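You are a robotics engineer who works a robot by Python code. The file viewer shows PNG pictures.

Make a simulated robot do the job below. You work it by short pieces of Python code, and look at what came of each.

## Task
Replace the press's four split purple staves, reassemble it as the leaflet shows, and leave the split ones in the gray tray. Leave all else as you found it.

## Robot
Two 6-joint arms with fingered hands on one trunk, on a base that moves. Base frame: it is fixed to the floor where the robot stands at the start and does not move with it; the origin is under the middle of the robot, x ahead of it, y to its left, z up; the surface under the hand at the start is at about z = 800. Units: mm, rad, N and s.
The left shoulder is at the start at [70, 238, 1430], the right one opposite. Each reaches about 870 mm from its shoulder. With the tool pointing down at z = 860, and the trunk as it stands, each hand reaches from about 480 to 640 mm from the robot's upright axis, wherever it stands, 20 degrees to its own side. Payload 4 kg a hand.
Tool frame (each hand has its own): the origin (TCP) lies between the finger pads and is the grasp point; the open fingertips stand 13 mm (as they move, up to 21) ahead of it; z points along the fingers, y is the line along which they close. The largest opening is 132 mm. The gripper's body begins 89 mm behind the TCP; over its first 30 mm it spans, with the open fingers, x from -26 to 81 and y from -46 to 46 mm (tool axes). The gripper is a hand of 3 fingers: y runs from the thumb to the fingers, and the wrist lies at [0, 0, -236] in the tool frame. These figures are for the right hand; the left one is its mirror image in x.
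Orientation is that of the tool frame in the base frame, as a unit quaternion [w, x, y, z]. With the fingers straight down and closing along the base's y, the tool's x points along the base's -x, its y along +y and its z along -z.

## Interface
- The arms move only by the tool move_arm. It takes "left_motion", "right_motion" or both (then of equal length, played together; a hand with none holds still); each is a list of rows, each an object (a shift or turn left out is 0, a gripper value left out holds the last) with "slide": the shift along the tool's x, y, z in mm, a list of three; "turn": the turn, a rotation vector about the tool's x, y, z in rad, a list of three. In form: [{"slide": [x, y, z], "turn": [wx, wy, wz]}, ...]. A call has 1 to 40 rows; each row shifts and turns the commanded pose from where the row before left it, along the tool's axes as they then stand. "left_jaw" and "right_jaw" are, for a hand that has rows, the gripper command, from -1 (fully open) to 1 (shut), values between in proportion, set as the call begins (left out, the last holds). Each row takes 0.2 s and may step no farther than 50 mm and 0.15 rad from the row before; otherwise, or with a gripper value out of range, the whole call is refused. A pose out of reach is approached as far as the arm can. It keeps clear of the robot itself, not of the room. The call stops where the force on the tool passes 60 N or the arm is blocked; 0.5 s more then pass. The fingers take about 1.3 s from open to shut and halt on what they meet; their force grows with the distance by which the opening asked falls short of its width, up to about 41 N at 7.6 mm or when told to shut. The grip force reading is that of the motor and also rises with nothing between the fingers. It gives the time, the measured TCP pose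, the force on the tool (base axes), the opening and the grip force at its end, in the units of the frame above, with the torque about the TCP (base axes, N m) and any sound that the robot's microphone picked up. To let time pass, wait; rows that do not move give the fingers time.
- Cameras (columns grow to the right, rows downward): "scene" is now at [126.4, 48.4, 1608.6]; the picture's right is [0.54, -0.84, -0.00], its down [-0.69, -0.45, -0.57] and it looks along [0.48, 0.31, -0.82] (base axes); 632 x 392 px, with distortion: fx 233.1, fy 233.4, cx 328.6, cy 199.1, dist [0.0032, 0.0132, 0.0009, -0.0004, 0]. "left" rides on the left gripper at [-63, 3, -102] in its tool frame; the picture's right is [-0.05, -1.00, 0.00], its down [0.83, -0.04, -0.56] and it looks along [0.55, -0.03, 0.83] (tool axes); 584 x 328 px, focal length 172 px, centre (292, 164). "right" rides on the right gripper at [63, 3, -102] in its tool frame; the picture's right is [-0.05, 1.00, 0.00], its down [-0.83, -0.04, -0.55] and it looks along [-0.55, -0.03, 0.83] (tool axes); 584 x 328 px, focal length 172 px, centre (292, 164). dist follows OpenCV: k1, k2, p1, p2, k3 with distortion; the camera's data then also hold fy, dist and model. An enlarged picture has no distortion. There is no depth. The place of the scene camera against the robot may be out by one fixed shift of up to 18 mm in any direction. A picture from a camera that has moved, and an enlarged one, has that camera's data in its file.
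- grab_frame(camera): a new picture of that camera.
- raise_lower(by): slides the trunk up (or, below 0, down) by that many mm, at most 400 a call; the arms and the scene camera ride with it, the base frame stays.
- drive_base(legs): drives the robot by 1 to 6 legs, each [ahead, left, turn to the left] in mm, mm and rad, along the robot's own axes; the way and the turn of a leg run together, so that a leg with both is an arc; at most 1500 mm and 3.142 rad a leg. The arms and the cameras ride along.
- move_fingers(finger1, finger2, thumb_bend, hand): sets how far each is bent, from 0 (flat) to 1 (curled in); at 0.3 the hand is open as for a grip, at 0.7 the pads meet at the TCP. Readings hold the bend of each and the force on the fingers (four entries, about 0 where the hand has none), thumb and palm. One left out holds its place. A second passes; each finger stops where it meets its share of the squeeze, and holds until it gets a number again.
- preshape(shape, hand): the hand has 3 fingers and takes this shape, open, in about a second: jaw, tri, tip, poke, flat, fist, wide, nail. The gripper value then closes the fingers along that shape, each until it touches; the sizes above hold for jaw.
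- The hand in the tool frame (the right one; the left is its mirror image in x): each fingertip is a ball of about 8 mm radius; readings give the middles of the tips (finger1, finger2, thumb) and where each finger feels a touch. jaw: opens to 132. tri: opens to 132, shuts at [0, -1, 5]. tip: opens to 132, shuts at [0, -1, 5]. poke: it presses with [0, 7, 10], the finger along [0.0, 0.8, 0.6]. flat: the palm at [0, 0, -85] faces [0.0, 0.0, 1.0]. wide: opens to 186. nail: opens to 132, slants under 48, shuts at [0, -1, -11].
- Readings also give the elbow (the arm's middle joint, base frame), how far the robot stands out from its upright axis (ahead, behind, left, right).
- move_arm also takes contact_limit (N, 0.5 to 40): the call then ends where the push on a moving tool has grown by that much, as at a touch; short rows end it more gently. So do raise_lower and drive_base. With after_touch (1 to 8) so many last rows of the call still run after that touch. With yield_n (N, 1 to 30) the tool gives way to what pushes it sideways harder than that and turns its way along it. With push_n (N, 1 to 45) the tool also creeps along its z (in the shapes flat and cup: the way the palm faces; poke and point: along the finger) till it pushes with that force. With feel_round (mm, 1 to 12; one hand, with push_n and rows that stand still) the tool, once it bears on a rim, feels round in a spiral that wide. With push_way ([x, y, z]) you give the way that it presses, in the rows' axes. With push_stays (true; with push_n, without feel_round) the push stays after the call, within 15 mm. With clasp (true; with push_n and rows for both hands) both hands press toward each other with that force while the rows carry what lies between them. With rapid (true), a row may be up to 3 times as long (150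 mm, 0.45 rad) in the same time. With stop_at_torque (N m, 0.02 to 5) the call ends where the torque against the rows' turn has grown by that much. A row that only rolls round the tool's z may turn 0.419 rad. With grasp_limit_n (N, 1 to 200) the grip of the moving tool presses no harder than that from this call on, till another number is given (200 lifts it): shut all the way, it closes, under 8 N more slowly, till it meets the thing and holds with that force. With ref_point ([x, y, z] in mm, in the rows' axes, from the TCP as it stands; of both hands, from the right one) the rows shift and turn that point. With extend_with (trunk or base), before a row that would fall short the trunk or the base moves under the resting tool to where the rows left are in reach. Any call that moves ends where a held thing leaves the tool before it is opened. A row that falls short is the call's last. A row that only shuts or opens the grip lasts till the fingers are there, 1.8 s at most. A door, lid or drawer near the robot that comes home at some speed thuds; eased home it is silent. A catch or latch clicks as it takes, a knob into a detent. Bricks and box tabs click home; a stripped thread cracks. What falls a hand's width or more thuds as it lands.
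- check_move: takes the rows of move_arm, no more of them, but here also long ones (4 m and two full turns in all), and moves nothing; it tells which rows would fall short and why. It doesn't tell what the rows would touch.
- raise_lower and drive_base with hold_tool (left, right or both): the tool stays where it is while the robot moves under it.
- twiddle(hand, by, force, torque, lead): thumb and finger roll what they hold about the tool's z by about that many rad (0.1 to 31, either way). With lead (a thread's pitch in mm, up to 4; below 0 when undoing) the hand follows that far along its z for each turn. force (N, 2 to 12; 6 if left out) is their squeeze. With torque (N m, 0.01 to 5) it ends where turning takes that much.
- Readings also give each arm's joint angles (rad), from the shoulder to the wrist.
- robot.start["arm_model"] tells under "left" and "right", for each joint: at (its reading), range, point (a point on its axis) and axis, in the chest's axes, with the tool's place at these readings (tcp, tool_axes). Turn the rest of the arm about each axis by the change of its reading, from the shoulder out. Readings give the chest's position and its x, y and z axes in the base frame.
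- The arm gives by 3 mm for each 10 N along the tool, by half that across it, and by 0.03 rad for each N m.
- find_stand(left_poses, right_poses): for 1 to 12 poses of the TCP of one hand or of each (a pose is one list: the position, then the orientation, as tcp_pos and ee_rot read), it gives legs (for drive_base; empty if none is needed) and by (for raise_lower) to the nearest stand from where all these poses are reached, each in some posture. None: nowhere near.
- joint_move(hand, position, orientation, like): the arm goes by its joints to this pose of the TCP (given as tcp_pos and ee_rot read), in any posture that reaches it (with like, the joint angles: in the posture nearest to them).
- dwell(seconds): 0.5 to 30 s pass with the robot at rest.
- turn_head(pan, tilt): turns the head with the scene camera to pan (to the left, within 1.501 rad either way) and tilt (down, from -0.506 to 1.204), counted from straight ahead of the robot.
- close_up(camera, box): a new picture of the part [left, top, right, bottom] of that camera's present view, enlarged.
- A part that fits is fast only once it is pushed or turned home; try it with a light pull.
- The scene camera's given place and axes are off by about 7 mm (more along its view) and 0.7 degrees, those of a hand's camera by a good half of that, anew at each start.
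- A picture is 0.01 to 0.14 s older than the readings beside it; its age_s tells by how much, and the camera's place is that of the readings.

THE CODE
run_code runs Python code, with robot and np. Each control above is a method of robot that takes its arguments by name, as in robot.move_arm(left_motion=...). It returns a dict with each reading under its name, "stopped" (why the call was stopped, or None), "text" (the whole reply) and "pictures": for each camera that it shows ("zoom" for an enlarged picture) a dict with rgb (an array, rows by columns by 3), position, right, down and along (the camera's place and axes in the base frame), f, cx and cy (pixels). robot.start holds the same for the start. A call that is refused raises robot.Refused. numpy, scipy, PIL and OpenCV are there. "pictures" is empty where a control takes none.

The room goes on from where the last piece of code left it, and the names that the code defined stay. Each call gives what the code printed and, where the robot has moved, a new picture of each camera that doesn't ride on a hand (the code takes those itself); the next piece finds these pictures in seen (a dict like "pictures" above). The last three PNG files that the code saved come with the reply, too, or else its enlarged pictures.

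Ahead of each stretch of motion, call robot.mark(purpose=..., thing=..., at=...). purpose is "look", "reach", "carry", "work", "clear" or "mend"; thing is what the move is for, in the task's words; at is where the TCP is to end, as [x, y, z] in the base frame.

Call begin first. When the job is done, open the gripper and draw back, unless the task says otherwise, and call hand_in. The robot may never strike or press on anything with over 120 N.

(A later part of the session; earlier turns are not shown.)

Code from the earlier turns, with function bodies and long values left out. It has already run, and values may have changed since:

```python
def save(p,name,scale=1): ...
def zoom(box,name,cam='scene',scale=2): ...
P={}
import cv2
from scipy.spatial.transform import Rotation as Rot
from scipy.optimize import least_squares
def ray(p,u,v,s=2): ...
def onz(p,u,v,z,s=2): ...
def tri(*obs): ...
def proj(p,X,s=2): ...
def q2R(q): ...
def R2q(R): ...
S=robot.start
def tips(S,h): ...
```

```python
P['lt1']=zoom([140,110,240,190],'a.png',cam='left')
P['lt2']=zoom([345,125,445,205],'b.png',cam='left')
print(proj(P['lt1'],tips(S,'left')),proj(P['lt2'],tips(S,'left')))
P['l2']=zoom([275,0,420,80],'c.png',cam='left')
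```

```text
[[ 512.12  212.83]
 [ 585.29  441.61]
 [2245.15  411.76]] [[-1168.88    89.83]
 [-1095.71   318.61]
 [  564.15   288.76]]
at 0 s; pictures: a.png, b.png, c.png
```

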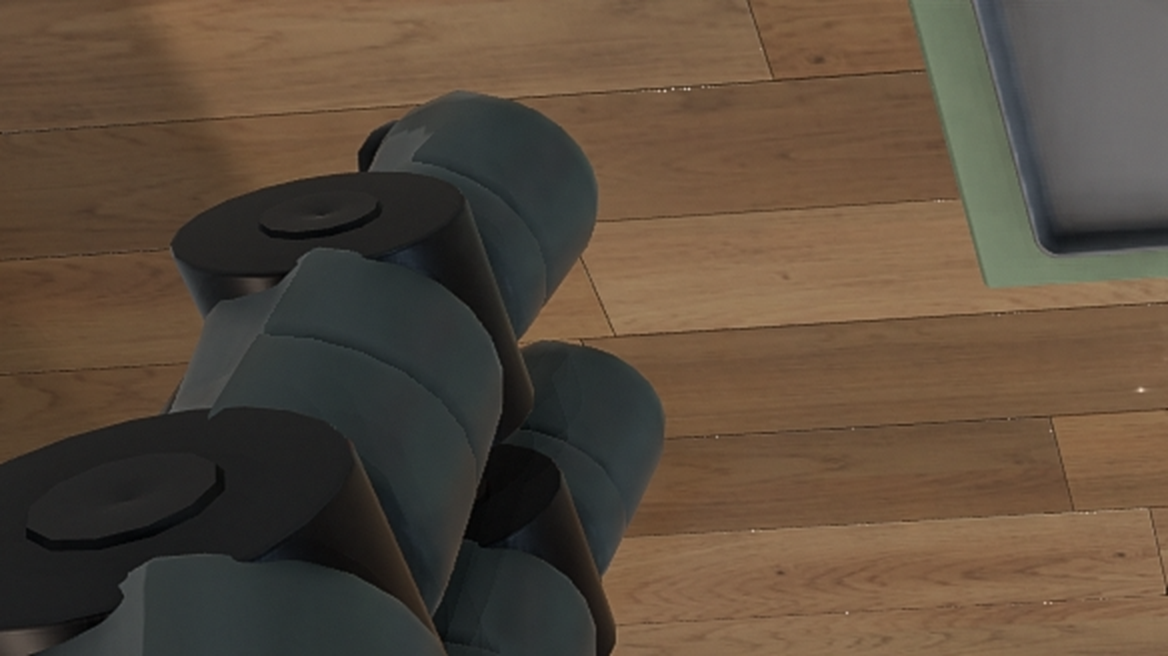

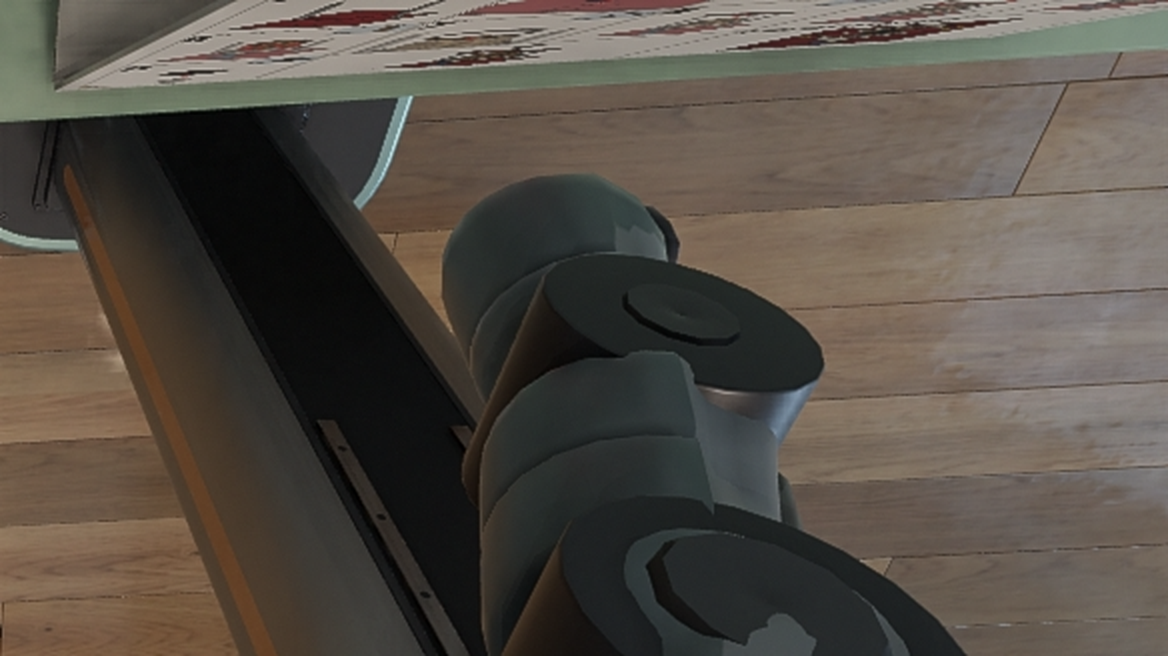

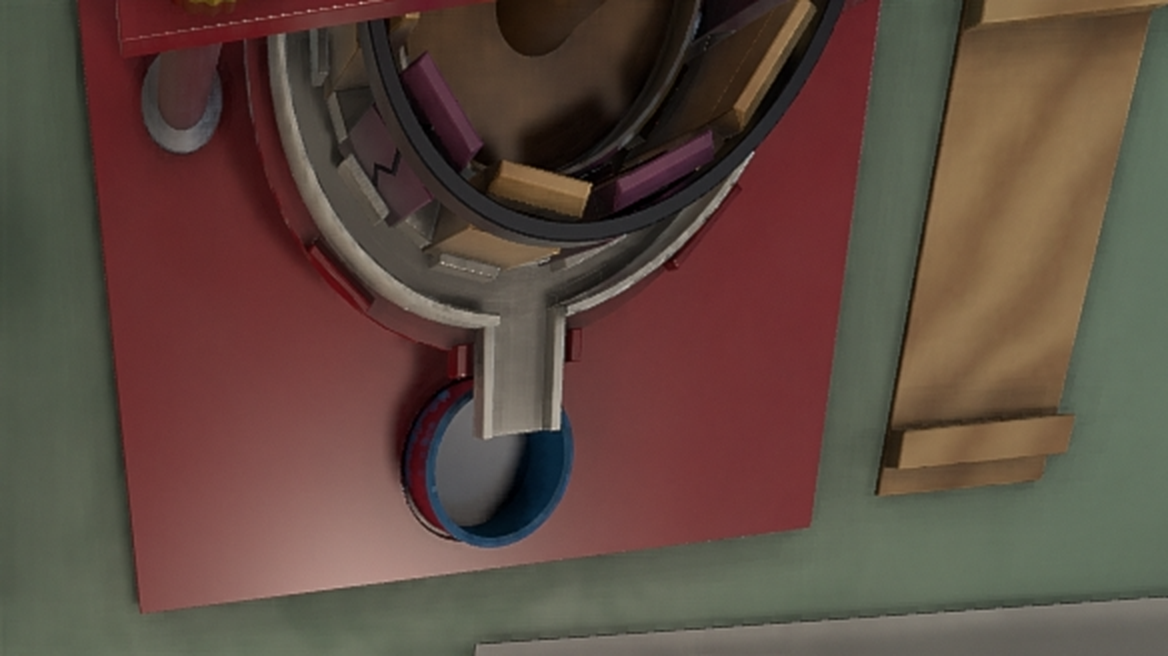

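```python
CAM={'scene':np.zeros(6),'left':np.zeros(6),'right':np.zeros(6)}
def camof(k): return {'s':'scene','l':'left','r':'right'}[k[0]]
def corr(k,C=None):
    C=C or CAM; p=P[k]; c=C[camof(k)]
    Rc=np.array([p['right'],p['down'],p['along']],float).T
    U,_,Vt=np.linalg.svd(Rc); Rc=U@Vt
    q=dict(p); q['position']=np.array(p['position'])+Rc@c[:3]
    R=Rc@Rot.from_rotvec(c[3:]).as_matrix()
    q['right'],q['down'],q['along']=R.T
    return q
OBS={
 'plNL':[('s3',500,514),('l1',464,332),('l2',141,613)],
 'rkNL':[('s3',299,414),('l1',224,347)],
 'rkNR':[('s3',430,470),('l1',381,335)],
 'rkH':[('s3',382,411),('l1',294,297)],
 'lfTL':[('s3',582,478),('l1',753,529)],
 'lfTR':[('s4',1052,400),('l0',1152,216)],
 'plFR':[('s3',944,375),('r1',870,586),('s2',1183,351)],
 'rsFR':[('s3',1039,508),('r1',717,457)],
 'rsFL':[('s3',956,478),('r1',878,429)],
 'spout':[('s2',412,583),('l2',483,438)],
 'barNL':[('s1',109,354),('l2',121,41)],
 'rsNRb':[('l2',1043,480),('r1',858,14)],
 'rsNRt':[('l2',1075,415),('r1',885,43)],
 'rsNRt2':[('l2',1067,449)],
 'pstA':[('s2',555,226),('l2',614,178)],
 'pstB':[('s2',663,232),('l2',711,129)],
 'wstA':[('s2',453,162),('l2',505,159)],
 'wstB':[('s2',531,217),('l2',593,183)],
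}
del OBS['rsNRt2']
tl=tips(S,'left');tr=tips(S,'right')
KN=[('sl',400,342,tl[0],4),('sl',307,403,tl[1],4),('sl',987,652,tl[2],4),('sr',298,483,tr[0],4),('sr',320,398,tr[1],4),
    ('lt1',495,200,tl[0],10),('lt1',575,430,tl[1],10),('lt2',548,275,tl[2],10),('r0',796,275,tr[0],3),('r0',776,333,tr[1],3),('r0',381,320,tr[2],3)]
def BA(verbose=True):
    names=list(OBS); X0=[tri(*[(corr(k),u,v) for k,u,v in OBS[n]])[0] for n in names]
    def res(x):
        C={'scene':x[:6],'left':x[6:12],'right':x[12:18]}; r=[]; cc={}
        def g(k):
            if k not in cc: cc[k]=corr(k,C)
            return cc[k]
        for i,n in enumerate(names):
            for k,u,v in OBS[n]: r+=list((proj(g(k),x[18+3*i:21+3*i])[0]-[u,v])/1.5)
        for k,u,v,X,sg in KN: r+=list((proj(g(k),X)[0]-[u,v])/sg)
        r+=list(x[:3]/12)+list(x[3:6]/0.01)+list(x[6:9]/2.5)+list(x[9:12]/0.005)+list(x[12:15]/2.5)+list(x[15:18]/0.005)
        return np.array(r)
    s=least_squares(res,np.concatenate([CAM['scene'],CAM['left'],CAM['right']]+X0),loss='soft_l1',x_scale='jac')
    CAM.update(scene=s.x[:6],left=s.x[6:12],right=s.x[12:18])
    XX={n:s.x[18+3*i:21+3*i] for i,n in enumerate(names)}
    if verbose:
        for c in CAM: print(c,CAM[c][:3],np.degrees(CAM[c][3:]))
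        for n in names: print(n,XX[n],[tuple(np.round(proj(corr(k),XX[n])[0]-[u,v],1)) for k,u,v in OBS[n]])
        print([tuple(np.round(proj(corr(k),X)[0]-[u,v],1)) for k,u,v,X,sg in KN])
    return XX
np.set_printoptions(legacy='1.25')
XX=BA()
```

```text
scene [-7.95  3.99 -3.43] [-1.2   0.    0.53]
left [0.76 0.86 0.17] [-0.12  0.17  0.27]
right [ 0.88  0.66 -3.12] [-0.09  0.   -0.05]
plNL [380.28 415.39 813.53] [(-0.8, 0.1), (-0.0, 0.5), (0.3, -0.6)]
rkNL [364.24 582.18 823.38] [(-0.6, -0.0), (0.5, -0.4)]
rkNR [377.61 472.32 825.43] [(-0.9, 0.1), (0.6, -0.5)]
rkH [397.21 531.23 826.08] [(0.5, -0.0), (-0.4, 0.3)]
lfTL [ 334.04  279.51 1064.08] [(-0.3, 0.1), (0.2, -0.2)]
lfTR [ 381.75 -137.08 1067.42] [(-0.2, 0.1), (0.2, -0.1)]
plFR [643.85 207.88 815.13] [(0.9, 1.2), (0.1, 0.7), (-0.4, 0.0)]
rsFR [579.77 103.03 817.47] [(0.0, -0.1), (-0.0, -0.0)]
rsFL [571.7  162.15 816.93] [(0.2, -1.1), (-0.1, -0.6)]
spout [443.6  312.18 891.44] [(-0.4, 0.1), (0.3, -0.3)]
barNL [ 509.39  427.9  1021.4 ] [(-0.9, 0.3), (0.6, -0.5)]
rsNRb [441.29  83.24 804.77] [(-0.0, -3.7), (-0.2, -1.7)]
rsNRt [451.33  83.59 818.73] [(0.0, 30.4), (0.2, 2.3)]
pstA [498.92 307.42 969.02] [(0.5, -0.3), (-0.4, 0.3)]
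pstB [509.1  286.51 970.1 ] [(-0.4, 0.2), (0.3, -0.2)]
wstA [500.91 335.04 970.24] [(0.9, -0.4), (-0.7, 0.5)]
wstB [497.57 312.64 970.12] [(0.8, -0.3), (-0.6, 0.5)]
[(2.0, -0.1), (2.1, 4.5), (-3.4, -2.4), (1.0, 2.7), (-0.3, -1.7), (-1.0, 2.7), (-5.0, 3.1), (3.0, -2.7), (-0.9, -2.0), (3.4, -1.1), (-0.6, 4.2)]
at 0 s; pictures: none, as the robot has not moved
```

```python
OBS['rsNRt']=[('l2',1067,449),('r1',885,43)]
XX=BA(False); print(XX['rsNRt'],CAM)
s1=corr('s1');s2=corr('s2');s3=corr('s3')
zb=XX['barNL'][2]
bNL=onz(s1,109,354,zb);bNR=onz(s1,1122,677,zb);bFR=onz(s1,1169,566,zb)
print(bNL,bNR,bFR,np.linalg.norm(bNL-bNR),np.linalg.norm(bFR-bNR),np.degrees(np.arctan2(*(bNR-bNL)[[0,1]]*[1,-1])))
C0=(bNL+bFR)/2; print('centre',C0)
def vert(p,u,v,xy):
    o,d=ray(p,u,v); t=(np.array(xy[:2])-o[:2])@d[:2]/(d[:2]@d[:2]); X=o+t*d; return X[2],np.linalg.norm(X[:2]-xy[:2])
print('bar bottom',vert(s1,1114,721,bNR),vert(s1,116,400,bNL))
print('wheel top',vert(s1,627,160,C0))
ex=(bFR-bNR);ex/=np.linalg.norm(ex); ey=(bNL-bNR);ey/=np.linalg.norm(ey); ex=np.array([ey[1],-ey[0],0])
for z in (1030,1032,1034,1036,1038): print(z,onz(s1,216,282,z),onz(s1,1061,545,z))
print('plate',XX['plNL'],XX['plFR'],onz(s2,320,63,814),onz(corr('l2'),810,527,814))
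print('feet',onz(s2,976,548,817),onz(corr('l2'),181,102,817))
for n,(u,v) in dict(a=(516,168),b=(491,206),c=(454,254),d=(421,298),e=(384,346),f=(556,232),g=(524,277),h=(489,326),i=(453,375)).items(): print(n,onz(s3,u,v,825))
print('table',onz(s3,469,119,802),onz(s3,1264,402,802),onz(corr('l1'),230,632,802))
print('tray',[onz(corr('l1'),u,v,815) for u,v in [(218,438),(492,411),(499,597),(259,614)]])
```

```text
[450.41  85.57 816.83] {'scene': array([-7.57,  3.96, -3.54, -0.02, -0.  ,  0.01]), 'left': array([ 0.78,  0.88,  0.23, -0.  ,  0.  ,  0.  ]), 'right': array([ 0.74,  0.66, -3.27, -0.  ,  0.  , -0.  ])}
[ 509.87  428.17 1020.76] [ 548.56  202.18 1020.76] [ 579.17  207.37 1020.76] 229.2762223549764 31.05098390571789 9.713259588500767
centre [ 544.52  317.77 1020.76]
bar bottom (1005.7967559025054, 0.08467474605524125) (1005.9353715431337, 0.2079796379819887)
wheel top (1107.750237112918, 0.22346286218186195)
1030 [ 532.64  415.03 1030.  ] [ 565.11  226.14 1030.  ]
1032 [ 531.21  413.77 1032.  ] [ 563.57  225.54 1032.  ]
1034 [ 529.78  412.52 1034.  ] [ 562.02  224.94 1034.  ]
1036 [ 528.35  411.27 1036.  ] [ 560.48  224.34 1036.  ]
1038 [ 526.92  410.01 1038.  ] [ 558.93  223.74 1038.  ]
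plate [380.48 415.89 812.39] [643.36 207.82 815.65] [603.04 454.47 814.  ] [421.79 169.25 814.  ]
feet [561.53 224.21 817.  ] [528.4  411.06 817.  ]
a [633.34 593.83 825.  ]
b [590.52 585.83 825.  ]
c [536.7  579.75 825.  ]
d [490.12 573.86 825.  ]
e [441.3  568.37 825.  ]
f [596.42 525.97 825.  ]
g [547.55 520.03 825.  ]
h [496.87 513.98 825.  ]
i [448.3  508.84 825.  ]
table [672.02 678.7  802.  ] [756.54   1.69 802.  ] [128.66 612.15 802.  ]
tray [array([300.05, 597.56, 815.  ]), array([329.77, 392.35, 815.  ]), array([180.52, 375.27, 815.  ]), array([154.31, 581.03, 815.  ])]
at 0 s; pictures: none, as the robot has not moved
```

```python
AM=robot.start['arm_model']
def fk(h,q,full=False):
    m=AM[h]; R=np.eye(3); t=np.zeros(3); pts=[];axs=[]
    for i in range(7):
        p=np.array(m['point'][i]); a=np.array(m['axis'][i])
        pts.append(R@p+t); axs.append(R@a)
        if i==2: continue
        Ri=Rot.from_rotvec(a/np.linalg.norm(a)*(q[i]-m['at'][i])).as_matrix()
        t=R@(p-Ri@p)+t; R=R@Ri
    T=R@np.array(m['tcp'])+t; RT=R@np.array(m['tool_axes']).T
    return (T,RT,np.array(pts),np.array(axs)) if full else (T,RT)
IDX=[0,1,3,4,5,6]
def ik(h,pos,R,q0,iters=40):
    q=np.array(q0,float); rg=np.array(AM[h]['range'])
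    for it in range(iters):
        T,RT,pts,axs=fk(h,q,True)
        e=np.r_[(pos-T)/300,Rot.from_matrix(R@RT.T).as_rotvec()]
        if np.abs(e).max()<1e-4: break
        J=np.array([np.r_[np.cross(axs[i],T-pts[i])/300,axs[i]] for i in IDX]).T
        dq=np.linalg.solve(J.T@J+1e-4*np.eye(6),J.T@e); dq*=min(1,0.5/np.abs(dq).max())
        q[IDX]+=dq; q[:6]=np.clip(q[:6],rg[:6,0],rg[:6,1])
    return q,np.abs(e).max()
def Rz(a): return Rot.from_rotvec([0,0,a]).as_matrix()
R0=np.diag([-1.,1,-1])
def Rdown(deg): return Rz(np.radians(deg))@R0    # yaw 0: tool y = +y, left camera on the +x side
def solve(h,stand,pos,R,q0=None):
    bx,by,hd,zc=stand; Rb=Rz(np.radians(hd)); c=np.array([bx,by,zc])
    q0=q0 if q0 is not None else [0.5,0.1,0,1.4,0,-1.7,0]
    q,e=ik(h,Rb.T@(np.array(pos)-c),Rb.T@R,q0)
    q[6]=(q[6]+np.pi)%(2*np.pi)-np.pi
    T,RT,pts,_=fk(h,q,True)
    return q,e,pts@Rb.T+c
print(solve('left',(3.6,1.5,0,1429.4),[528,411,1033],Rdown(0)))
P['s5']=zoom([250,140,320,220],'a.png')
P['l3']=zoom([290,120,420,250],'b.png',cam='left')
```

```text
(array([ 0.46,  0.46,  0.  ,  1.45,  0.44, -1.92,  1.52]), 2.713868703570673e-07, array([[  70.4 ,  168.  , 1430.2 ],
       [  70.42,  237.8 , 1430.2 ],
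       [ 108.41,  280.84, 1353.1 ],
       [ 223.83,  381.32, 1186.27],
       [ 327.  ,  399.8 , 1195.61],
       [ 528.1 ,  410.96, 1269.4 ],
       [ 528.03,  410.98, 1214.4 ]]))
at 0 s; pictures: a.png, b.png
```

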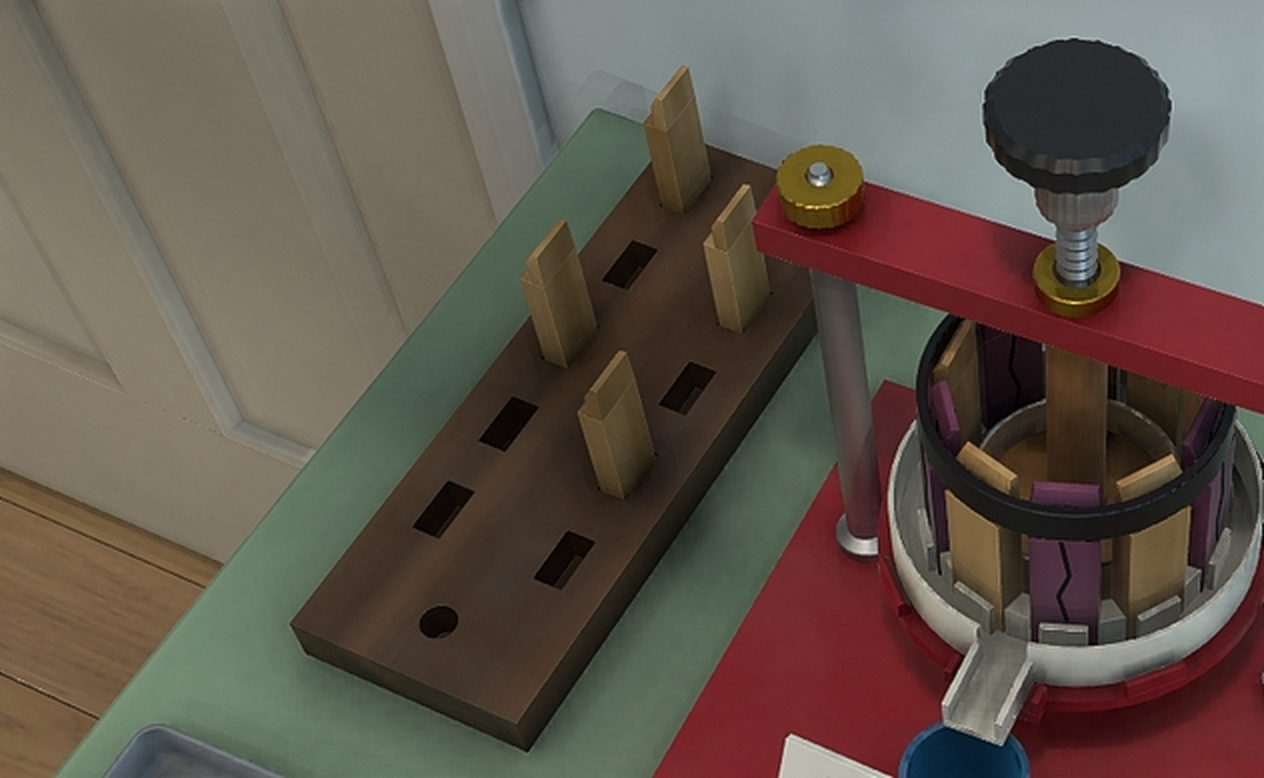

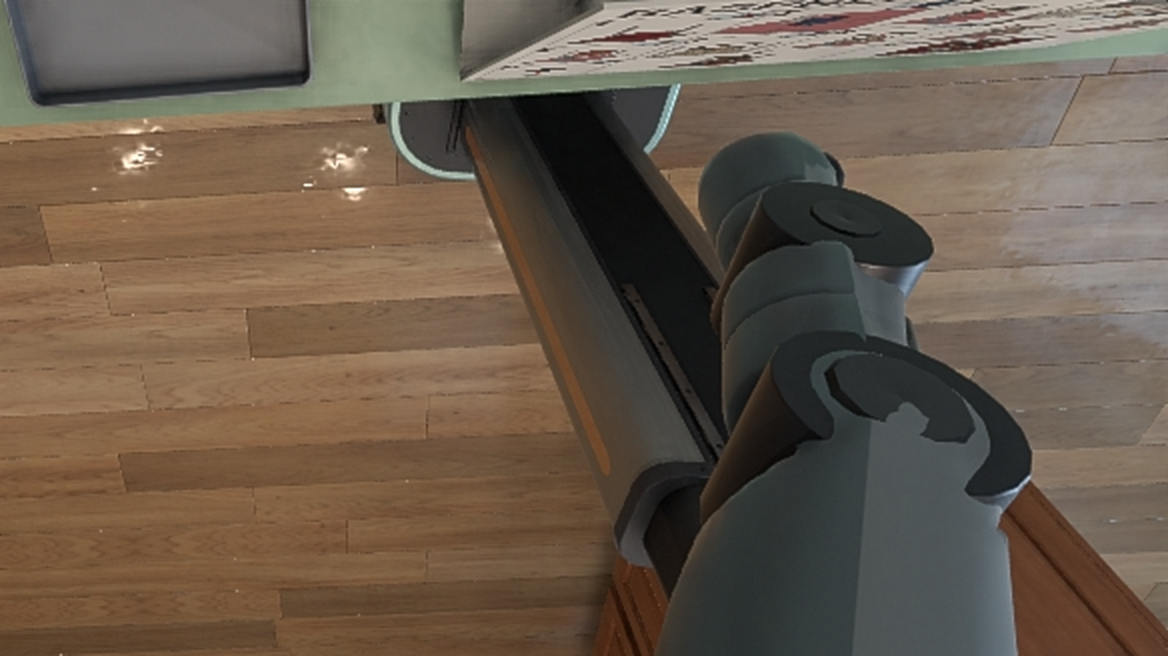

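```python
C=np.array([544.7,317.8]); TH=9.7
EX=np.array([np.cos(np.radians(TH)),np.sin(np.radians(TH))]);EY=np.array([-EX[1],EX[0]])
def margin(stand,pos,h='left'):
    q,e,pts=solve(h,stand,pos,Rdown(90))
    if e>1e-3: return -e*3-0.001,q,pts
    rg=np.array(AM[h]['range'])
    m=min(q[1]-rg[1,0],q[5]-rg[5,0],(q[3]-0.25),rg[3,1]-q[3],q[0]-rg[0,0])
    return m,q,pts
T={'nutL':[528.6,411.4,1033],'nutLup':[528.6,411.4,1075],'nutR':[560.8,224.2,1033],'nutRup':[560.8,224.2,1075],
   'barup':[*(C+60*EY),1080],'barupR':[*(C-60*EY),1080],'restN':[451,116,830],'restF':[570,132,830],'restNup':[451,116,1080],'restFup':[570,132,1080],'hoopup':[*C,1070],'st':[*(C-50*EY),965],
   'rackF':[633,594,880],'rackFup':[633,594,950],'tray':[250,490,900],'nutpark':[400,500,835],'hoop0':[540,10,812]}
import itertools
for st in [(70,130,-10),(70,190,-15),(70,130,0),(60,60,0),(0,0,0),(70,200,-25),(60,250,-25),(80,150,-20)]:
    print(st)
    for zc in (1490,1430,1350,1280):
        print('  ',zc,' '.join(f"{k}:{margin((*st,zc),v)[0]:.2f}" for k,v in T.items()))
```

```text
(70, 130, -10)
   1490 nutL:0.17 nutLup:0.07 nutR:0.09 nutRup:-0.11 barup:-0.08 barupR:-0.25 restN:-0.07 restF:0.14 restNup:-4.52 restFup:-0.29 hoopup:-0.20 st:0.26 rackF:0.02 rackFup:0.60 tray:0.14 nutpark:0.74 hoop0:-0.47
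   1430 nutL:0.03 nutLup:-0.15 nutR:-0.27 nutRup:-0.66 barup:-0.56 barupR:-0.87 restN:-0.60 restF:0.10 restNup:-5.30 restFup:-0.52 hoopup:-0.82 st:0.08 rackF:0.59 rackFup:0.45 tray:-1.18 nutpark:0.64 hoop0:-0.53
   1350 nutL:-0.36 nutLup:-0.60 nutR:-1.04 nutRup:-1.48 barup:-1.14 barupR:-1.86 restN:-1.37 restF:0.04 restNup:-4.38 restFup:-0.91 hoopup:-1.79 st:-0.52 rackF:0.42 rackFup:0.27 tray:-2.04 nutpark:0.47 hoop0:-1.22
   1280 nutL:-0.76 nutLup:-1.02 nutR:-1.75 nutRup:-2.06 barup:-1.45 barupR:-2.15 restN:-2.29 restF:-0.12 restNup:-2.26 restFup:-1.45 hoopup:-1.99 st:-1.33 rackF:0.27 rackFup:0.14 tray:-1.43 nutpark:-0.62 hoop0:-1.78
(70, 190, -15)
   1490 nutL:0.13 nutLup:0.03 nutR:0.10 nutRup:-0.06 barup:-0.20 barupR:-0.23 restN:-0.31 restF:0.13 restNup:-5.31 restFup:-0.45 hoopup:-0.25 st:0.27 rackF:0.57 rackFup:0.57 tray:0.13 nutpark:0.67 hoop0:-0.60
   1430 nutL:-0.04 nutLup:-0.30 nutR:-0.21 nutRup:-0.59 barup:-0.74 barupR:-0.82 restN:-0.86 restF:0.08 restNup:-6.37 restFup:-0.68 hoopup:-0.91 st:0.08 rackF:0.59 rackFup:0.45 tray:-0.17 nutpark:0.57 hoop0:-0.52
   1350 nutL:-0.52 nutLup:-0.74 nutR:-0.94 nutRup:-1.34 barup:-1.33 barupR:-1.71 restN:-1.69 restF:0.01 restNup:-4.43 restFup:-0.99 hoopup:-2.12 st:-0.50 rackF:0.43 rackFup:0.32 tray:-1.04 nutpark:0.38 hoop0:-1.18
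   1280 nutL:-0.87 nutLup:-1.05 nutR:-1.60 nutRup:-1.90 barup:-1.46 barupR:-2.07 restN:-2.82 restF:-0.27 restNup:-2.14 restFup:-1.38 hoopup:-1.95 st:-1.28 rackF:0.32 rackFup:0.22 tray:-0.98 nutpark:-0.59 hoop0:-1.72
(70, 130, 0)
   1490 nutL:0.07 nutLup:-0.16 nutR:-0.02 nutRup:-0.20 barup:-0.24 barupR:0.01 restN:-0.82 restF:-0.11 restNup:-5.18 restFup:-1.41 hoopup:-0.06 st:0.15 rackF:-0.24 rackFup:0.35 tray:0.38 nutpark:0.73 hoop0:-1.37
   1430 nutL:-0.33 nutLup:-0.74 nutR:-0.27 nutRup:-0.43 barup:-0.84 barupR:-0.44 restN:-1.46 restF:-0.17 restNup:-6.16 restFup:-1.68 hoopup:-0.62 st:0.11 rackF:0.27 rackFup:0.43 tray:0.25 nutpark:0.58 hoop0:-1.42
   1350 nutL:-1.14 nutLup:-1.61 nutR:-0.59 nutRup:-0.89 barup:-1.85 barupR:-1.13 restN:-2.51 restF:-0.74 restNup:-5.06 restFup:-2.04 hoopup:-1.45 st:-0.20 rackF:0.40 rackFup:0.21 tray:-1.03 nutpark:0.42 hoop0:-2.29
   1280 nutL:-1.90 nutLup:-2.12 nutR:-1.12 nutRup:-1.45 barup:-3.31 barupR:-1.71 restN:-5.74 restF:-1.19 restNup:-3.17 restFup:-2.26 hoopup:-2.14 st:-0.80 rackF:0.21 rackFup:0.04 tray:-0.91 nutpark:0.35 hoop0:-3.12
(60, 60, 0)
   1490 nutL:0.14 nutLup:0.03 nutR:0.13 nutRup:0.01 barup:-0.07 barupR:-0.10 restN:0.01 restF:0.13 restNup:-2.64 restFup:-0.34 hoopup:-0.07 st:0.30 rackF:-0.50 rackFup:-0.31 tray:0.36 nutpark:0.80 hoop0:-0.46
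   1430 nutL:-0.05 nutLup:-0.38 nutR:-0.12 nutRup:-0.49 barup:-0.59 barupR:-0.65 restN:-0.45 restF:0.09 restNup:-4.07 restFup:-0.55 hoopup:-0.63 st:0.12 rackF:-0.35 rackFup:0.12 tray:-0.06 nutpark:0.67 hoop0:-0.68
   1350 nutL:-0.69 nutLup:-1.04 nutR:-0.83 nutRup:-1.23 barup:-1.33 barupR:-1.47 restN:-1.16 restF:0.03 restNup:-4.36 restFup:-0.80 hoopup:-1.49 st:-0.34 rackF:0.22 rackFup:0.34 tray:-1.90 nutpark:0.57 hoop0:-1.41
   1280 nutL:-1.27 nutLup:-1.61 nutR:-1.50 nutRup:-1.90 barup:-1.92 barupR:-2.23 restN:-1.90 restF:-0.17 restNup:-1.76 restFup:-1.37 hoopup:-2.36 st:-1.03 rackF:0.34 rackFup:0.16 tray:-1.42 nutpark:0.54 hoop0:-2.02
(0, 0, 0)
   1490 nutL:0.25 nutLup:0.14 nutR:0.20 nutRup:0.08 barup:0.10 barupR:0.06 restN:0.16 restF:-0.34 restNup:-0.27 restFup:0.12 hoopup:0.09 st:0.40 rackF:-1.22 rackFup:-0.91 tray:0.57 nutpark:0.66 hoop0:-0.42
   1430 nutL:0.09 nutLup:-0.03 nutR:0.03 nutRup:-0.24 barup:-0.17 barupR:-0.31 restN:0.12 restF:0.23 restNup:-0.59 restFup:-0.09 hoopup:-0.21 st:0.21 rackF:-0.94 rackFup:-0.74 tray:0.32 nutpark:0.68 hoop0:-0.08
   1350 nutL:-0.31 nutLup:-0.62 nutR:-0.54 nutRup:-0.88 barup:-0.79 barupR:-0.97 restN:0.05 restF:0.20 restNup:-1.14 restFup:-0.69 hoopup:-0.86 st:-0.04 rackF:-0.71 rackFup:-0.50 tray:-1.22 nutpark:0.53 hoop0:-0.14
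   1280 nutL:-0.84 nutLup:-1.17 nutR:-1.11 nutRup:-1.44 barup:-1.35 barupR:-1.54 restN:-0.08 restF:0.17 restNup:-1.87 restFup:-1.19 hoopup:-1.43 st:-0.60 rackF:-0.50 rackFup:-0.47 tray:-1.60 nutpark:0.45 hoop0:-0.53
(70, 200, -25)
   1490 nutL:0.43 nutLup:0.34 nutR:0.04 nutRup:-0.28 barup:0.21 barupR:-0.36 restN:0.05 restF:0.24 restNup:-1.89 restFup:-0.03 hoopup:-0.05 st:0.25 rackF:0.74 rackFup:0.76 tray:-0.19 nutpark:0.47 hoop0:-0.19
   1430 nutL:0.31 nutLup:-0.31 nutR:-0.46 nutRup:-0.94 barup:0.20 barupR:-1.05 restN:-0.12 restF:0.21 restNup:-2.94 restFup:-0.54 hoopup:-0.53 st:0.06 rackF:0.77 rackFup:0.80 tray:-3.65 nutpark:0.32 hoop0:0.03
   1350 nutL:-0.28 nutLup:-0.35 nutR:-1.44 nutRup:-2.14 barup:0.18 barupR:-2.02 restN:-0.78 restF:0.17 restNup:-3.10 restFup:-1.28 hoopup:-1.04 st:-0.61 rackF:0.80 rackFup:-0.69 tray:-1.97 nutpark:-1.11 hoop0:-0.29
   1280 nutL:-0.34 nutLup:-0.31 nutR:-2.76 nutRup:-2.12 barup:0.06 barupR:-1.92 restN:-1.43 restF:0.10 restNup:-1.71 restFup:-1.89 hoopup:-1.27 st:-1.47 rackF:-0.69 rackFup:-0.86 tray:-1.13 nutpark:-2.09 hoop0:-0.70
(60, 250, -25)
   1490 nutL:0.20 nutLup:0.12 nutR:0.08 nutRup:-0.14 barup:-0.06 barupR:-0.29 restN:0.01 restF:0.19 restNup:-2.27 restFup:0.03 hoopup:-0.24 st:0.26 rackF:0.78 rackFup:0.67 tray:0.08 nutpark:0.56 hoop0:-0.46
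   1430 nutL:0.10 nutLup:0.05 nutR:-0.30 nutRup:-0.71 barup:-0.48 barupR:-0.93 restN:-0.45 restF:0.15 restNup:-6.48 restFup:-0.29 hoopup:-0.90 st:0.07 rackF:0.68 rackFup:0.63 tray:-0.26 nutpark:0.46 hoop0:-0.25
   1350 nutL:0.01 nutLup:-0.10 nutR:-1.10 nutRup:-1.56 barup:-0.92 barupR:-2.00 restN:-1.14 restF:0.10 restNup:-4.64 restFup:-0.95 hoopup:-1.82 st:-0.57 rackF:0.63 rackFup:0.76 tray:-1.50 nutpark:0.29 hoop0:-0.41
   1280 nutL:-0.21 nutLup:-0.47 nutR:-1.86 nutRup:-2.14 barup:-1.23 barupR:-2.27 restN:-1.81 restF:0.06 restNup:-4.87 restFup:-1.54 hoopup:-1.73 st:-1.43 rackF:0.76 rackFup:-0.38 tray:-0.84 nutpark:-1.11 hoop0:-0.83
(80, 150, -20)
   1490 nutL:0.47 nutLup:0.38 nutR:0.04 nutRup:-0.30 barup:0.25 barupR:-0.35 restN:0.06 restF:0.24 restNup:-2.25 restFup:-0.07 hoopup:0.01 st:0.25 rackF:0.58 rackFup:0.71 tray:-0.40 nutpark:0.49 hoop0:-0.11
   1430 nutL:0.35 nutLup:-0.18 nutR:-0.49 nutRup:-0.98 barup:0.27 barupR:-1.03 restN:-0.12 restF:0.21 restNup:-3.40 restFup:-0.58 hoopup:-0.42 st:0.07 rackF:0.72 rackFup:0.67 tray:-2.22 nutpark:0.33 hoop0:0.00
   1350 nutL:-0.32 nutLup:-0.38 nutR:-1.51 nutRup:-2.30 barup:0.21 barupR:-1.89 restN:-0.79 restF:0.16 restNup:-3.70 restFup:-1.31 hoopup:-0.89 st:-0.59 rackF:0.67 rackFup:0.70 tray:-2.17 nutpark:-1.43 hoop0:-0.54
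   1280 nutL:-0.38 nutLup:-0.35 nutR:-2.44 nutRup:-1.98 barup:0.21 barupR:-1.89 restN:-1.50 restF:0.09 restNup:-3.05 restFup:-1.82 hoopup:-1.13 st:-1.40 rackF:0.70 rackFup:-0.42 tray:-1.50 nutpark:-2.23 hoop0:-1.01
at 0 s; pictures: none, as the robot has not moved
```

```python
# closed-form-ish fast check: numeric IK warm-started
def marg2(stand,pos,h='left'):
    best=-9
    for q0 in ([0.5,0.1,0,1.4,0,-1.7,0],[0.8,0.9,0,1.4,0.8,-1.6,0]):
        q,e,pts=solve(h,stand,pos,Rdown(90),q0)
        rg=np.array(AM[h]['range'])
        m=-e*3-0.001 if e>1e-3 else min(q[1]-rg[1,0],q[5]-rg[5,0],(q[3]-0.25),rg[3,1]-q[3],q[0]-rg[0,0])
        best=max(best,m)
        if m>0: break
    return best
T2={k:T[k] for k in ['nutLup','nutRup','barup','restF','restFup','hoopup','rackF','tray','hoop0']}
T2['restF']=[570,132,830];T2['hoop0']=[545,20,812]
res=[]
import time;t0=time.time()
for hd in (-10,-20,-30,-40):
  for bx in (-60,-20,20,60):
    for by in (50,120,190,260,330):
        ms={}
        for k,v in T2.items():
            zs=(1490,) if k not in('rackF','hoop0','restF') else (1490,1420,1360)
            b=-9
            for z in zs:
                m=marg2((bx,by,hd,z),v)
                if m>b: b=m;zb_=z
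                if m>0.12: break
            ms[k]=(round(b,2),zb_)
            if b<-0.15: break
        res.append((min(m[0] for m in ms.values()),(bx,by,hd),ms))
res.sort(key=lambda r:-r[0])
for r in res[:12]: print(r)
print(time.time()-t0)
```

```text
(0.06, (-60, 190, -30), {'nutLup': (0.42, 1490), 'nutRup': (0.06, 1490), 'barup': (0.27, 1490), 'restF': (0.42, 1420), 'restFup': (0.1, 1490), 'hoopup': (0.14, 1490), 'rackF': (0.46, 1360), 'tray': (0.11, 1490), 'hoop0': (0.25, 1360)})
(0.01, (-20, 120, -20), {'nutLup': (0.3, 1490), 'nutRup': (0.01, 1490), 'barup': (0.18, 1490), 'restF': (0.36, 1420), 'restFup': (0.05, 1490), 'hoopup': (0.08, 1490), 'rackF': (0.3, 1360), 'tray': (0.11, 1490), 'hoop0': (0.15, 1360)})
(0.0, (-20, 190, -30), {'nutLup': (0.61, 1490), 'nutRup': (0.0, 1490), 'barup': (0.36, 1490), 'restF': (0.13, 1490), 'restFup': (0.03, 1490), 'hoopup': (0.14, 1490), 'rackF': (0.52, 1420), 'tray': (0.03, 1490), 'hoop0': (0.22, 1360)})
(-0.02, (-20, 190, -20), {'nutLup': (0.11, 1490), 'nutRup': (0.03, 1490), 'barup': (0.04, 1490), 'restF': (0.25, 1420), 'restFup': (0.12, 1490), 'hoopup': (0.01, 1490), 'rackF': (0.31, 1420), 'tray': (0.27, 1490), 'hoop0': (-0.02, 1360)})
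(-0.03, (-60, 260, -40), {'nutLup': (-0.03, 1490), 'nutRup': (0.07, 1490), 'barup': (0.5, 1490), 'restF': (0.48, 1420), 'restFup': (0.09, 1490), 'hoopup': (0.22, 1490), 'rackF': (0.55, 1420), 'tray': (0.07, 1490), 'hoop0': (0.18, 1360)})
(-0.05, (20, 120, -10), {'nutLup': (0.07, 1490), 'nutRup': (0.01, 1490), 'barup': (0.0, 1490), 'restF': (0.17, 1420), 'restFup': (0.07, 1490), 'hoopup': (-0.04, 1490), 'rackF': (0.47, 1360), 'tray': (0.28, 1490), 'hoop0': (-0.05, 1420)})
(-0.07, (-20, 260, -30), {'nutLup': (0.21, 1490), 'nutRup': (0.01, 1490), 'barup': (0.09, 1490), 'restF': (0.31, 1420), 'restFup': (0.1, 1490), 'hoopup': (0.02, 1490), 'rackF': (0.31, 1490), 'tray': (0.2, 1490), 'hoop0': (-0.07, 1360)})
(-0.09, (20, 190, -20), {'nutLup': (0.14, 1490), 'nutRup': (-0.07, 1490), 'barup': (0.03, 1490), 'restF': (0.21, 1420), 'restFup': (0.06, 1490), 'hoopup': (-0.09, 1490), 'rackF': (0.17, 1490), 'tray': (0.16, 1490), 'hoop0': (0.02, 1360)})
(-0.11, (20, 260, -30), {'nutLup': (0.27, 1490), 'nutRup': (-0.11, 1490), 'barup': (0.09, 1490), 'restF': (0.27, 1420), 'restFup': (0.05, 1490), 'hoopup': (-0.06, 1490), 'rackF': (0.66, 1490), 'tray': (0.11, 1490), 'hoop0': (0.09, 1360)})
(-0.11, (20, 330, -40), {'nutLup': (0.38, 1490), 'nutRup': (-0.11, 1490), 'barup': (0.19, 1490), 'restF': (0.34, 1420), 'restFup': (0.05, 1490), 'hoopup': (0.01, 1490), 'rackF': (0.88, 1490), 'tray': (0.1, 1490), 'hoop0': (0.18, 1360)})
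(-0.12, (20, 120, -20), {'nutLup': (0.43, 1490), 'nutRup': (-0.12, 1490), 'barup': (0.25, 1490), 'restF': (0.34, 1490), 'restFup': (-0.03, 1490), 'hoopup': (0.08, 1490), 'rackF': (0.38, 1420), 'tray': (0.0, 1490), 'hoop0': (0.13, 1420)})
(-0.14, (-20, 120, -10), {'nutLup': (0.08, 1490), 'nutRup': (0.07, 1490), 'barup': (0.03, 1490), 'restF': (0.16, 1420), 'restFup': (0.13, 1490), 'hoopup': (0.04, 1490), 'rackF': (-0.14, 1360), 'tray': (0.42, 1490), 'hoop0': (-0.02, 1360)})
16.83990478515625
at 0 s; pictures: none, as the robot has not moved
```

```python
ST=(3.6,1.5,0,1489.4)
qs=np.array(S['left_joint angles'])
for pos,yaw in [([440,440,1130],-170),([470,430,1120],-140),([490,420,1100],-140),([528,411,1090],-140),([430,470,1180],-140)]:
    q,e,pts=solve('left',ST,pos,Rdown(yaw),[0.8,0.9,0,1.4,0.8,-1.6,0])
    print(pos,yaw,q,round(e,4),pts[3])
    a=fk('left',qs)[0];b=fk('left',q)[0];out=[]
    for t in np.linspace(0,1,9):
        Tt,Rt,pp,_=fk('left',qs+(q-qs)*t,True); u=(b-a)/np.linalg.norm(b-a); w=Tt-a; s=np.clip(w@u,0,np.linalg.norm(b-a))
        out.append((*np.round(Tt+[3.6,1.5,1489.4]).astype(int),int(np.linalg.norm(w-s*u))))
    print(out)
```

```text
[440, 440, 1130] -170 [ 0.17  0.83  0.    1.81  0.88 -1.9  -1.21] 0.0 [ 136.52  474.61 1282.4 ]
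[(384, 421, 1366, 0), (459, 321, 1388, 127), (534, 285, 1467, 226), (597, 332, 1538, 287), (637, 435, 1543, 309), (644, 532, 1463, 298), (610, 567, 1328, 253), (538, 526, 1200, 143), (440, 440, 1130, 0)]
[470, 430, 1120] -140 [ 0.28  0.68  0.    1.71  0.71 -1.96 -0.78] 0.0 [ 168.86  438.36 1258.44]
[(384, 421, 1366, 0), (468, 326, 1393, 129), (546, 298, 1478, 232), (607, 356, 1554, 298), (643, 467, 1558, 325), (648, 566, 1471, 319), (619, 594, 1328, 268), (557, 536, 1192, 150), (470, 430, 1120, 0)]
[490, 420, 1100] -140 [ 0.33  0.57  0.    1.62  0.58 -1.94 -0.85] 0.0 [ 186.65  411.72 1245.51]
[(384, 421, 1366, 0), (472, 331, 1394, 128), (553, 308, 1480, 233), (614, 371, 1556, 302), (647, 486, 1558, 332), (652, 586, 1466, 330), (626, 609, 1316, 279), (570, 541, 1175, 158), (490, 420, 1100, 0)]
[528, 411, 1090] -140 [ 0.45  0.46  0.    1.45  0.44 -1.91 -0.93] 0.0 [ 223.19  380.79 1245.57]
[(384, 421, 1366, 0), (480, 340, 1400, 129), (564, 327, 1491, 238), (623, 401, 1569, 314), (653, 523, 1569, 351), (657, 622, 1471, 354), (639, 637, 1313, 299), (596, 553, 1166, 170), (528, 411, 1090, 0)]
[430, 470, 1180] -140 [ 0.17  1.05  0.    1.83  1.11 -1.86 -0.63] 0.0001 [ 126.44  516.16 1338.52]
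[(384, 421, 1366, 0), (455, 320, 1392, 126), (528, 281, 1472, 227), (591, 326, 1547, 291), (633, 427, 1558, 315), (640, 526, 1487, 302), (605, 569, 1363, 250), (530, 541, 1244, 137), (430, 470, 1180, 0)]
at 0 s; pictures: none, as the robot has not moved
```

```python
LAST={}
def show(r,h='left'):
    global LAST
    LAST=r
    R=q2R(r[h+'_ee_rot'])
    yaw=np.degrees(np.arctan2(-R[0,1],R[1,1]))
    print('t',r['clock'],'stop',r['stopped'],'| tcp',r[h+'_tcp_pos'],'yaw %.1f'%yaw,'z',np.round(R[:,2],3).tolist(),'F',r[h+'_ft_force'],'T',r[h+'_ft_torque'],'w',r[h+'_grip_width'],'ff',r[h+'_finger_force'],'q',r[h+'_joint angles'],'chest',r['chest position'])
    extra=[l for l in r['text'].split('\n') if not any(l.startswith(k) for k in ('left_','right_','clock','trunk travel','robot x','stands out','chest ','head pan'))]
    if extra: print('   ',extra)
robot.mark(purpose='reach',thing='left crossbar nut',at=[430,460,1170])
r=robot.raise_lower(by=60); show(r)
r=robot.preshape(shape='tip',hand='left'); show(r); print(r['left_fingertips'],r['left_bend'])
q,e,pts=solve('left',ST,[430,460,1170],Rdown(-140),[0.2,1.0,0,1.8,1.0,-1.8,0]); print(q,e)
try:
    r=robot.joint_move(hand='left',position=[430,460,1170],orientation=R2q(Rdown(-140)),like=[float(x) for x in q]); show(r)
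except robot.Refused as ex: print('refused',ex)
p=robot.grab_frame(camera='left')['pictures']['left']; save(p,'a.png',2)
```

```text
t 1.3 stop None | tcp [386.1, 423.4, 1360.9] yaw 0.0 z [-0.004, -0.004, -1.0] F [0.0, 0.3, 0.0] T [-0.06, 0.01, 0.0] w 131.9 ff 0.0 q [0.105, 1.967, 0.0, 2.061, -1.169, 1.48, -1.121] chest [3.3, 2.1, 1489.8]
t 2.2 stop None | tcp [386.5, 422.2, 1363.0] yaw 0.0 z [-0.004, -0.002, -1.0] F [0.9, -1.1, 0.2] T [0.02, -0.02, -0.03] w 131.9 ff 0.1 q [0.106, 1.969, 0.0, 2.059, -1.169, 1.482, -1.121] chest [4.0, 1.3, 1489.1]
[[-11.9, 73.5, 4.7], [11.0, 74.1, 5.3], [-0.9, -74.8, 4.3]] [0.3, 0.3, 0.3]
[ 0.16  1.01  0.    1.85  1.06 -1.87 -0.63] 2.8059945516821365e-06
t 9.0 stop None | tcp [429.4, 460.3, 1170.1] yaw -140.0 z [-0.003, 0.001, -1.0] F [-0.8, 0.0, -1.0] T [-0.01, 0.04, -0.01] w 131.9 ff 0.0 q [0.148, 1.018, 0.0, 1.859, 1.072, -1.866, -0.616] chest [3.1, 2.2, 1492.0]
at 9 s; pictures: scene, a.png
```

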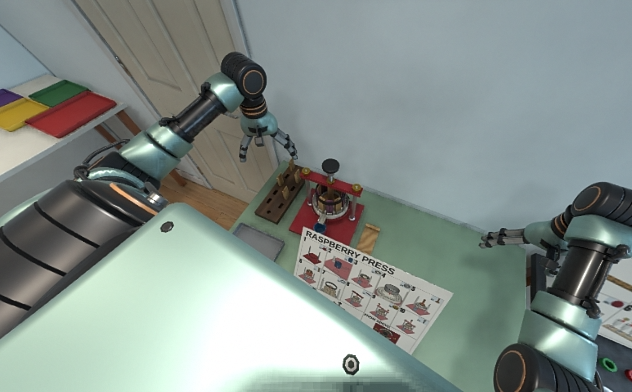

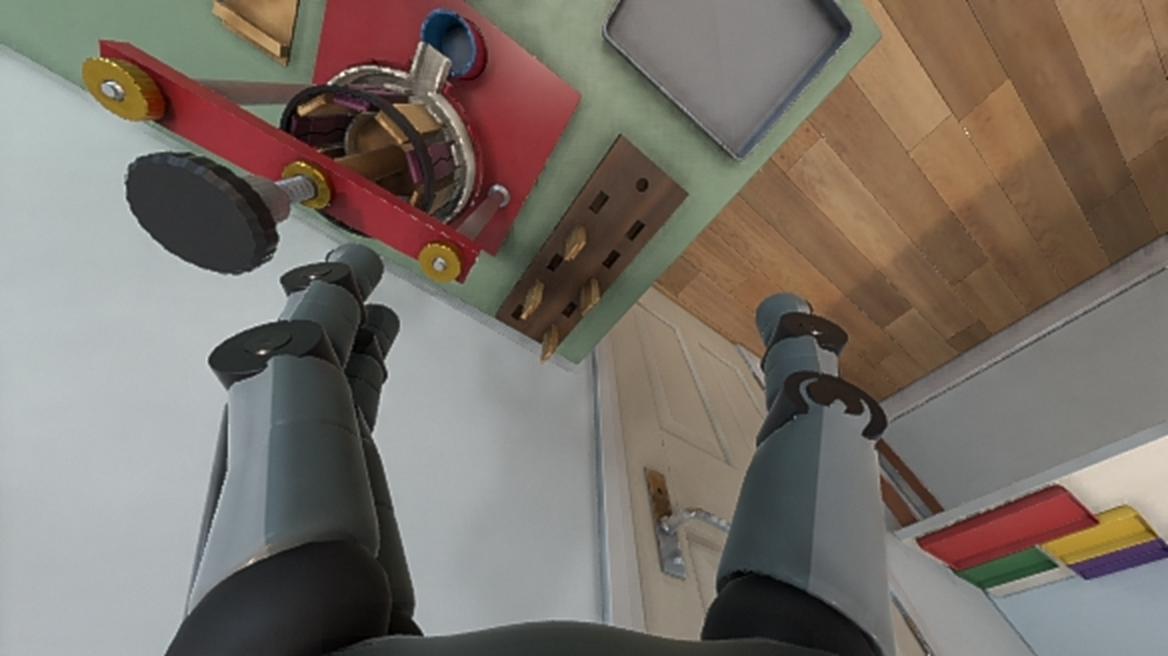

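```python
P['l4']=zoom([30,0,300,150],'a.png',cam='left')
P['l5']=zoom([200,50,400,190],'b.png',cam='left')
P['s6']=zoom([250,150,380,240],'c.png')
```

```text
at 9 s; pictures: a.png, b.png, c.png
```

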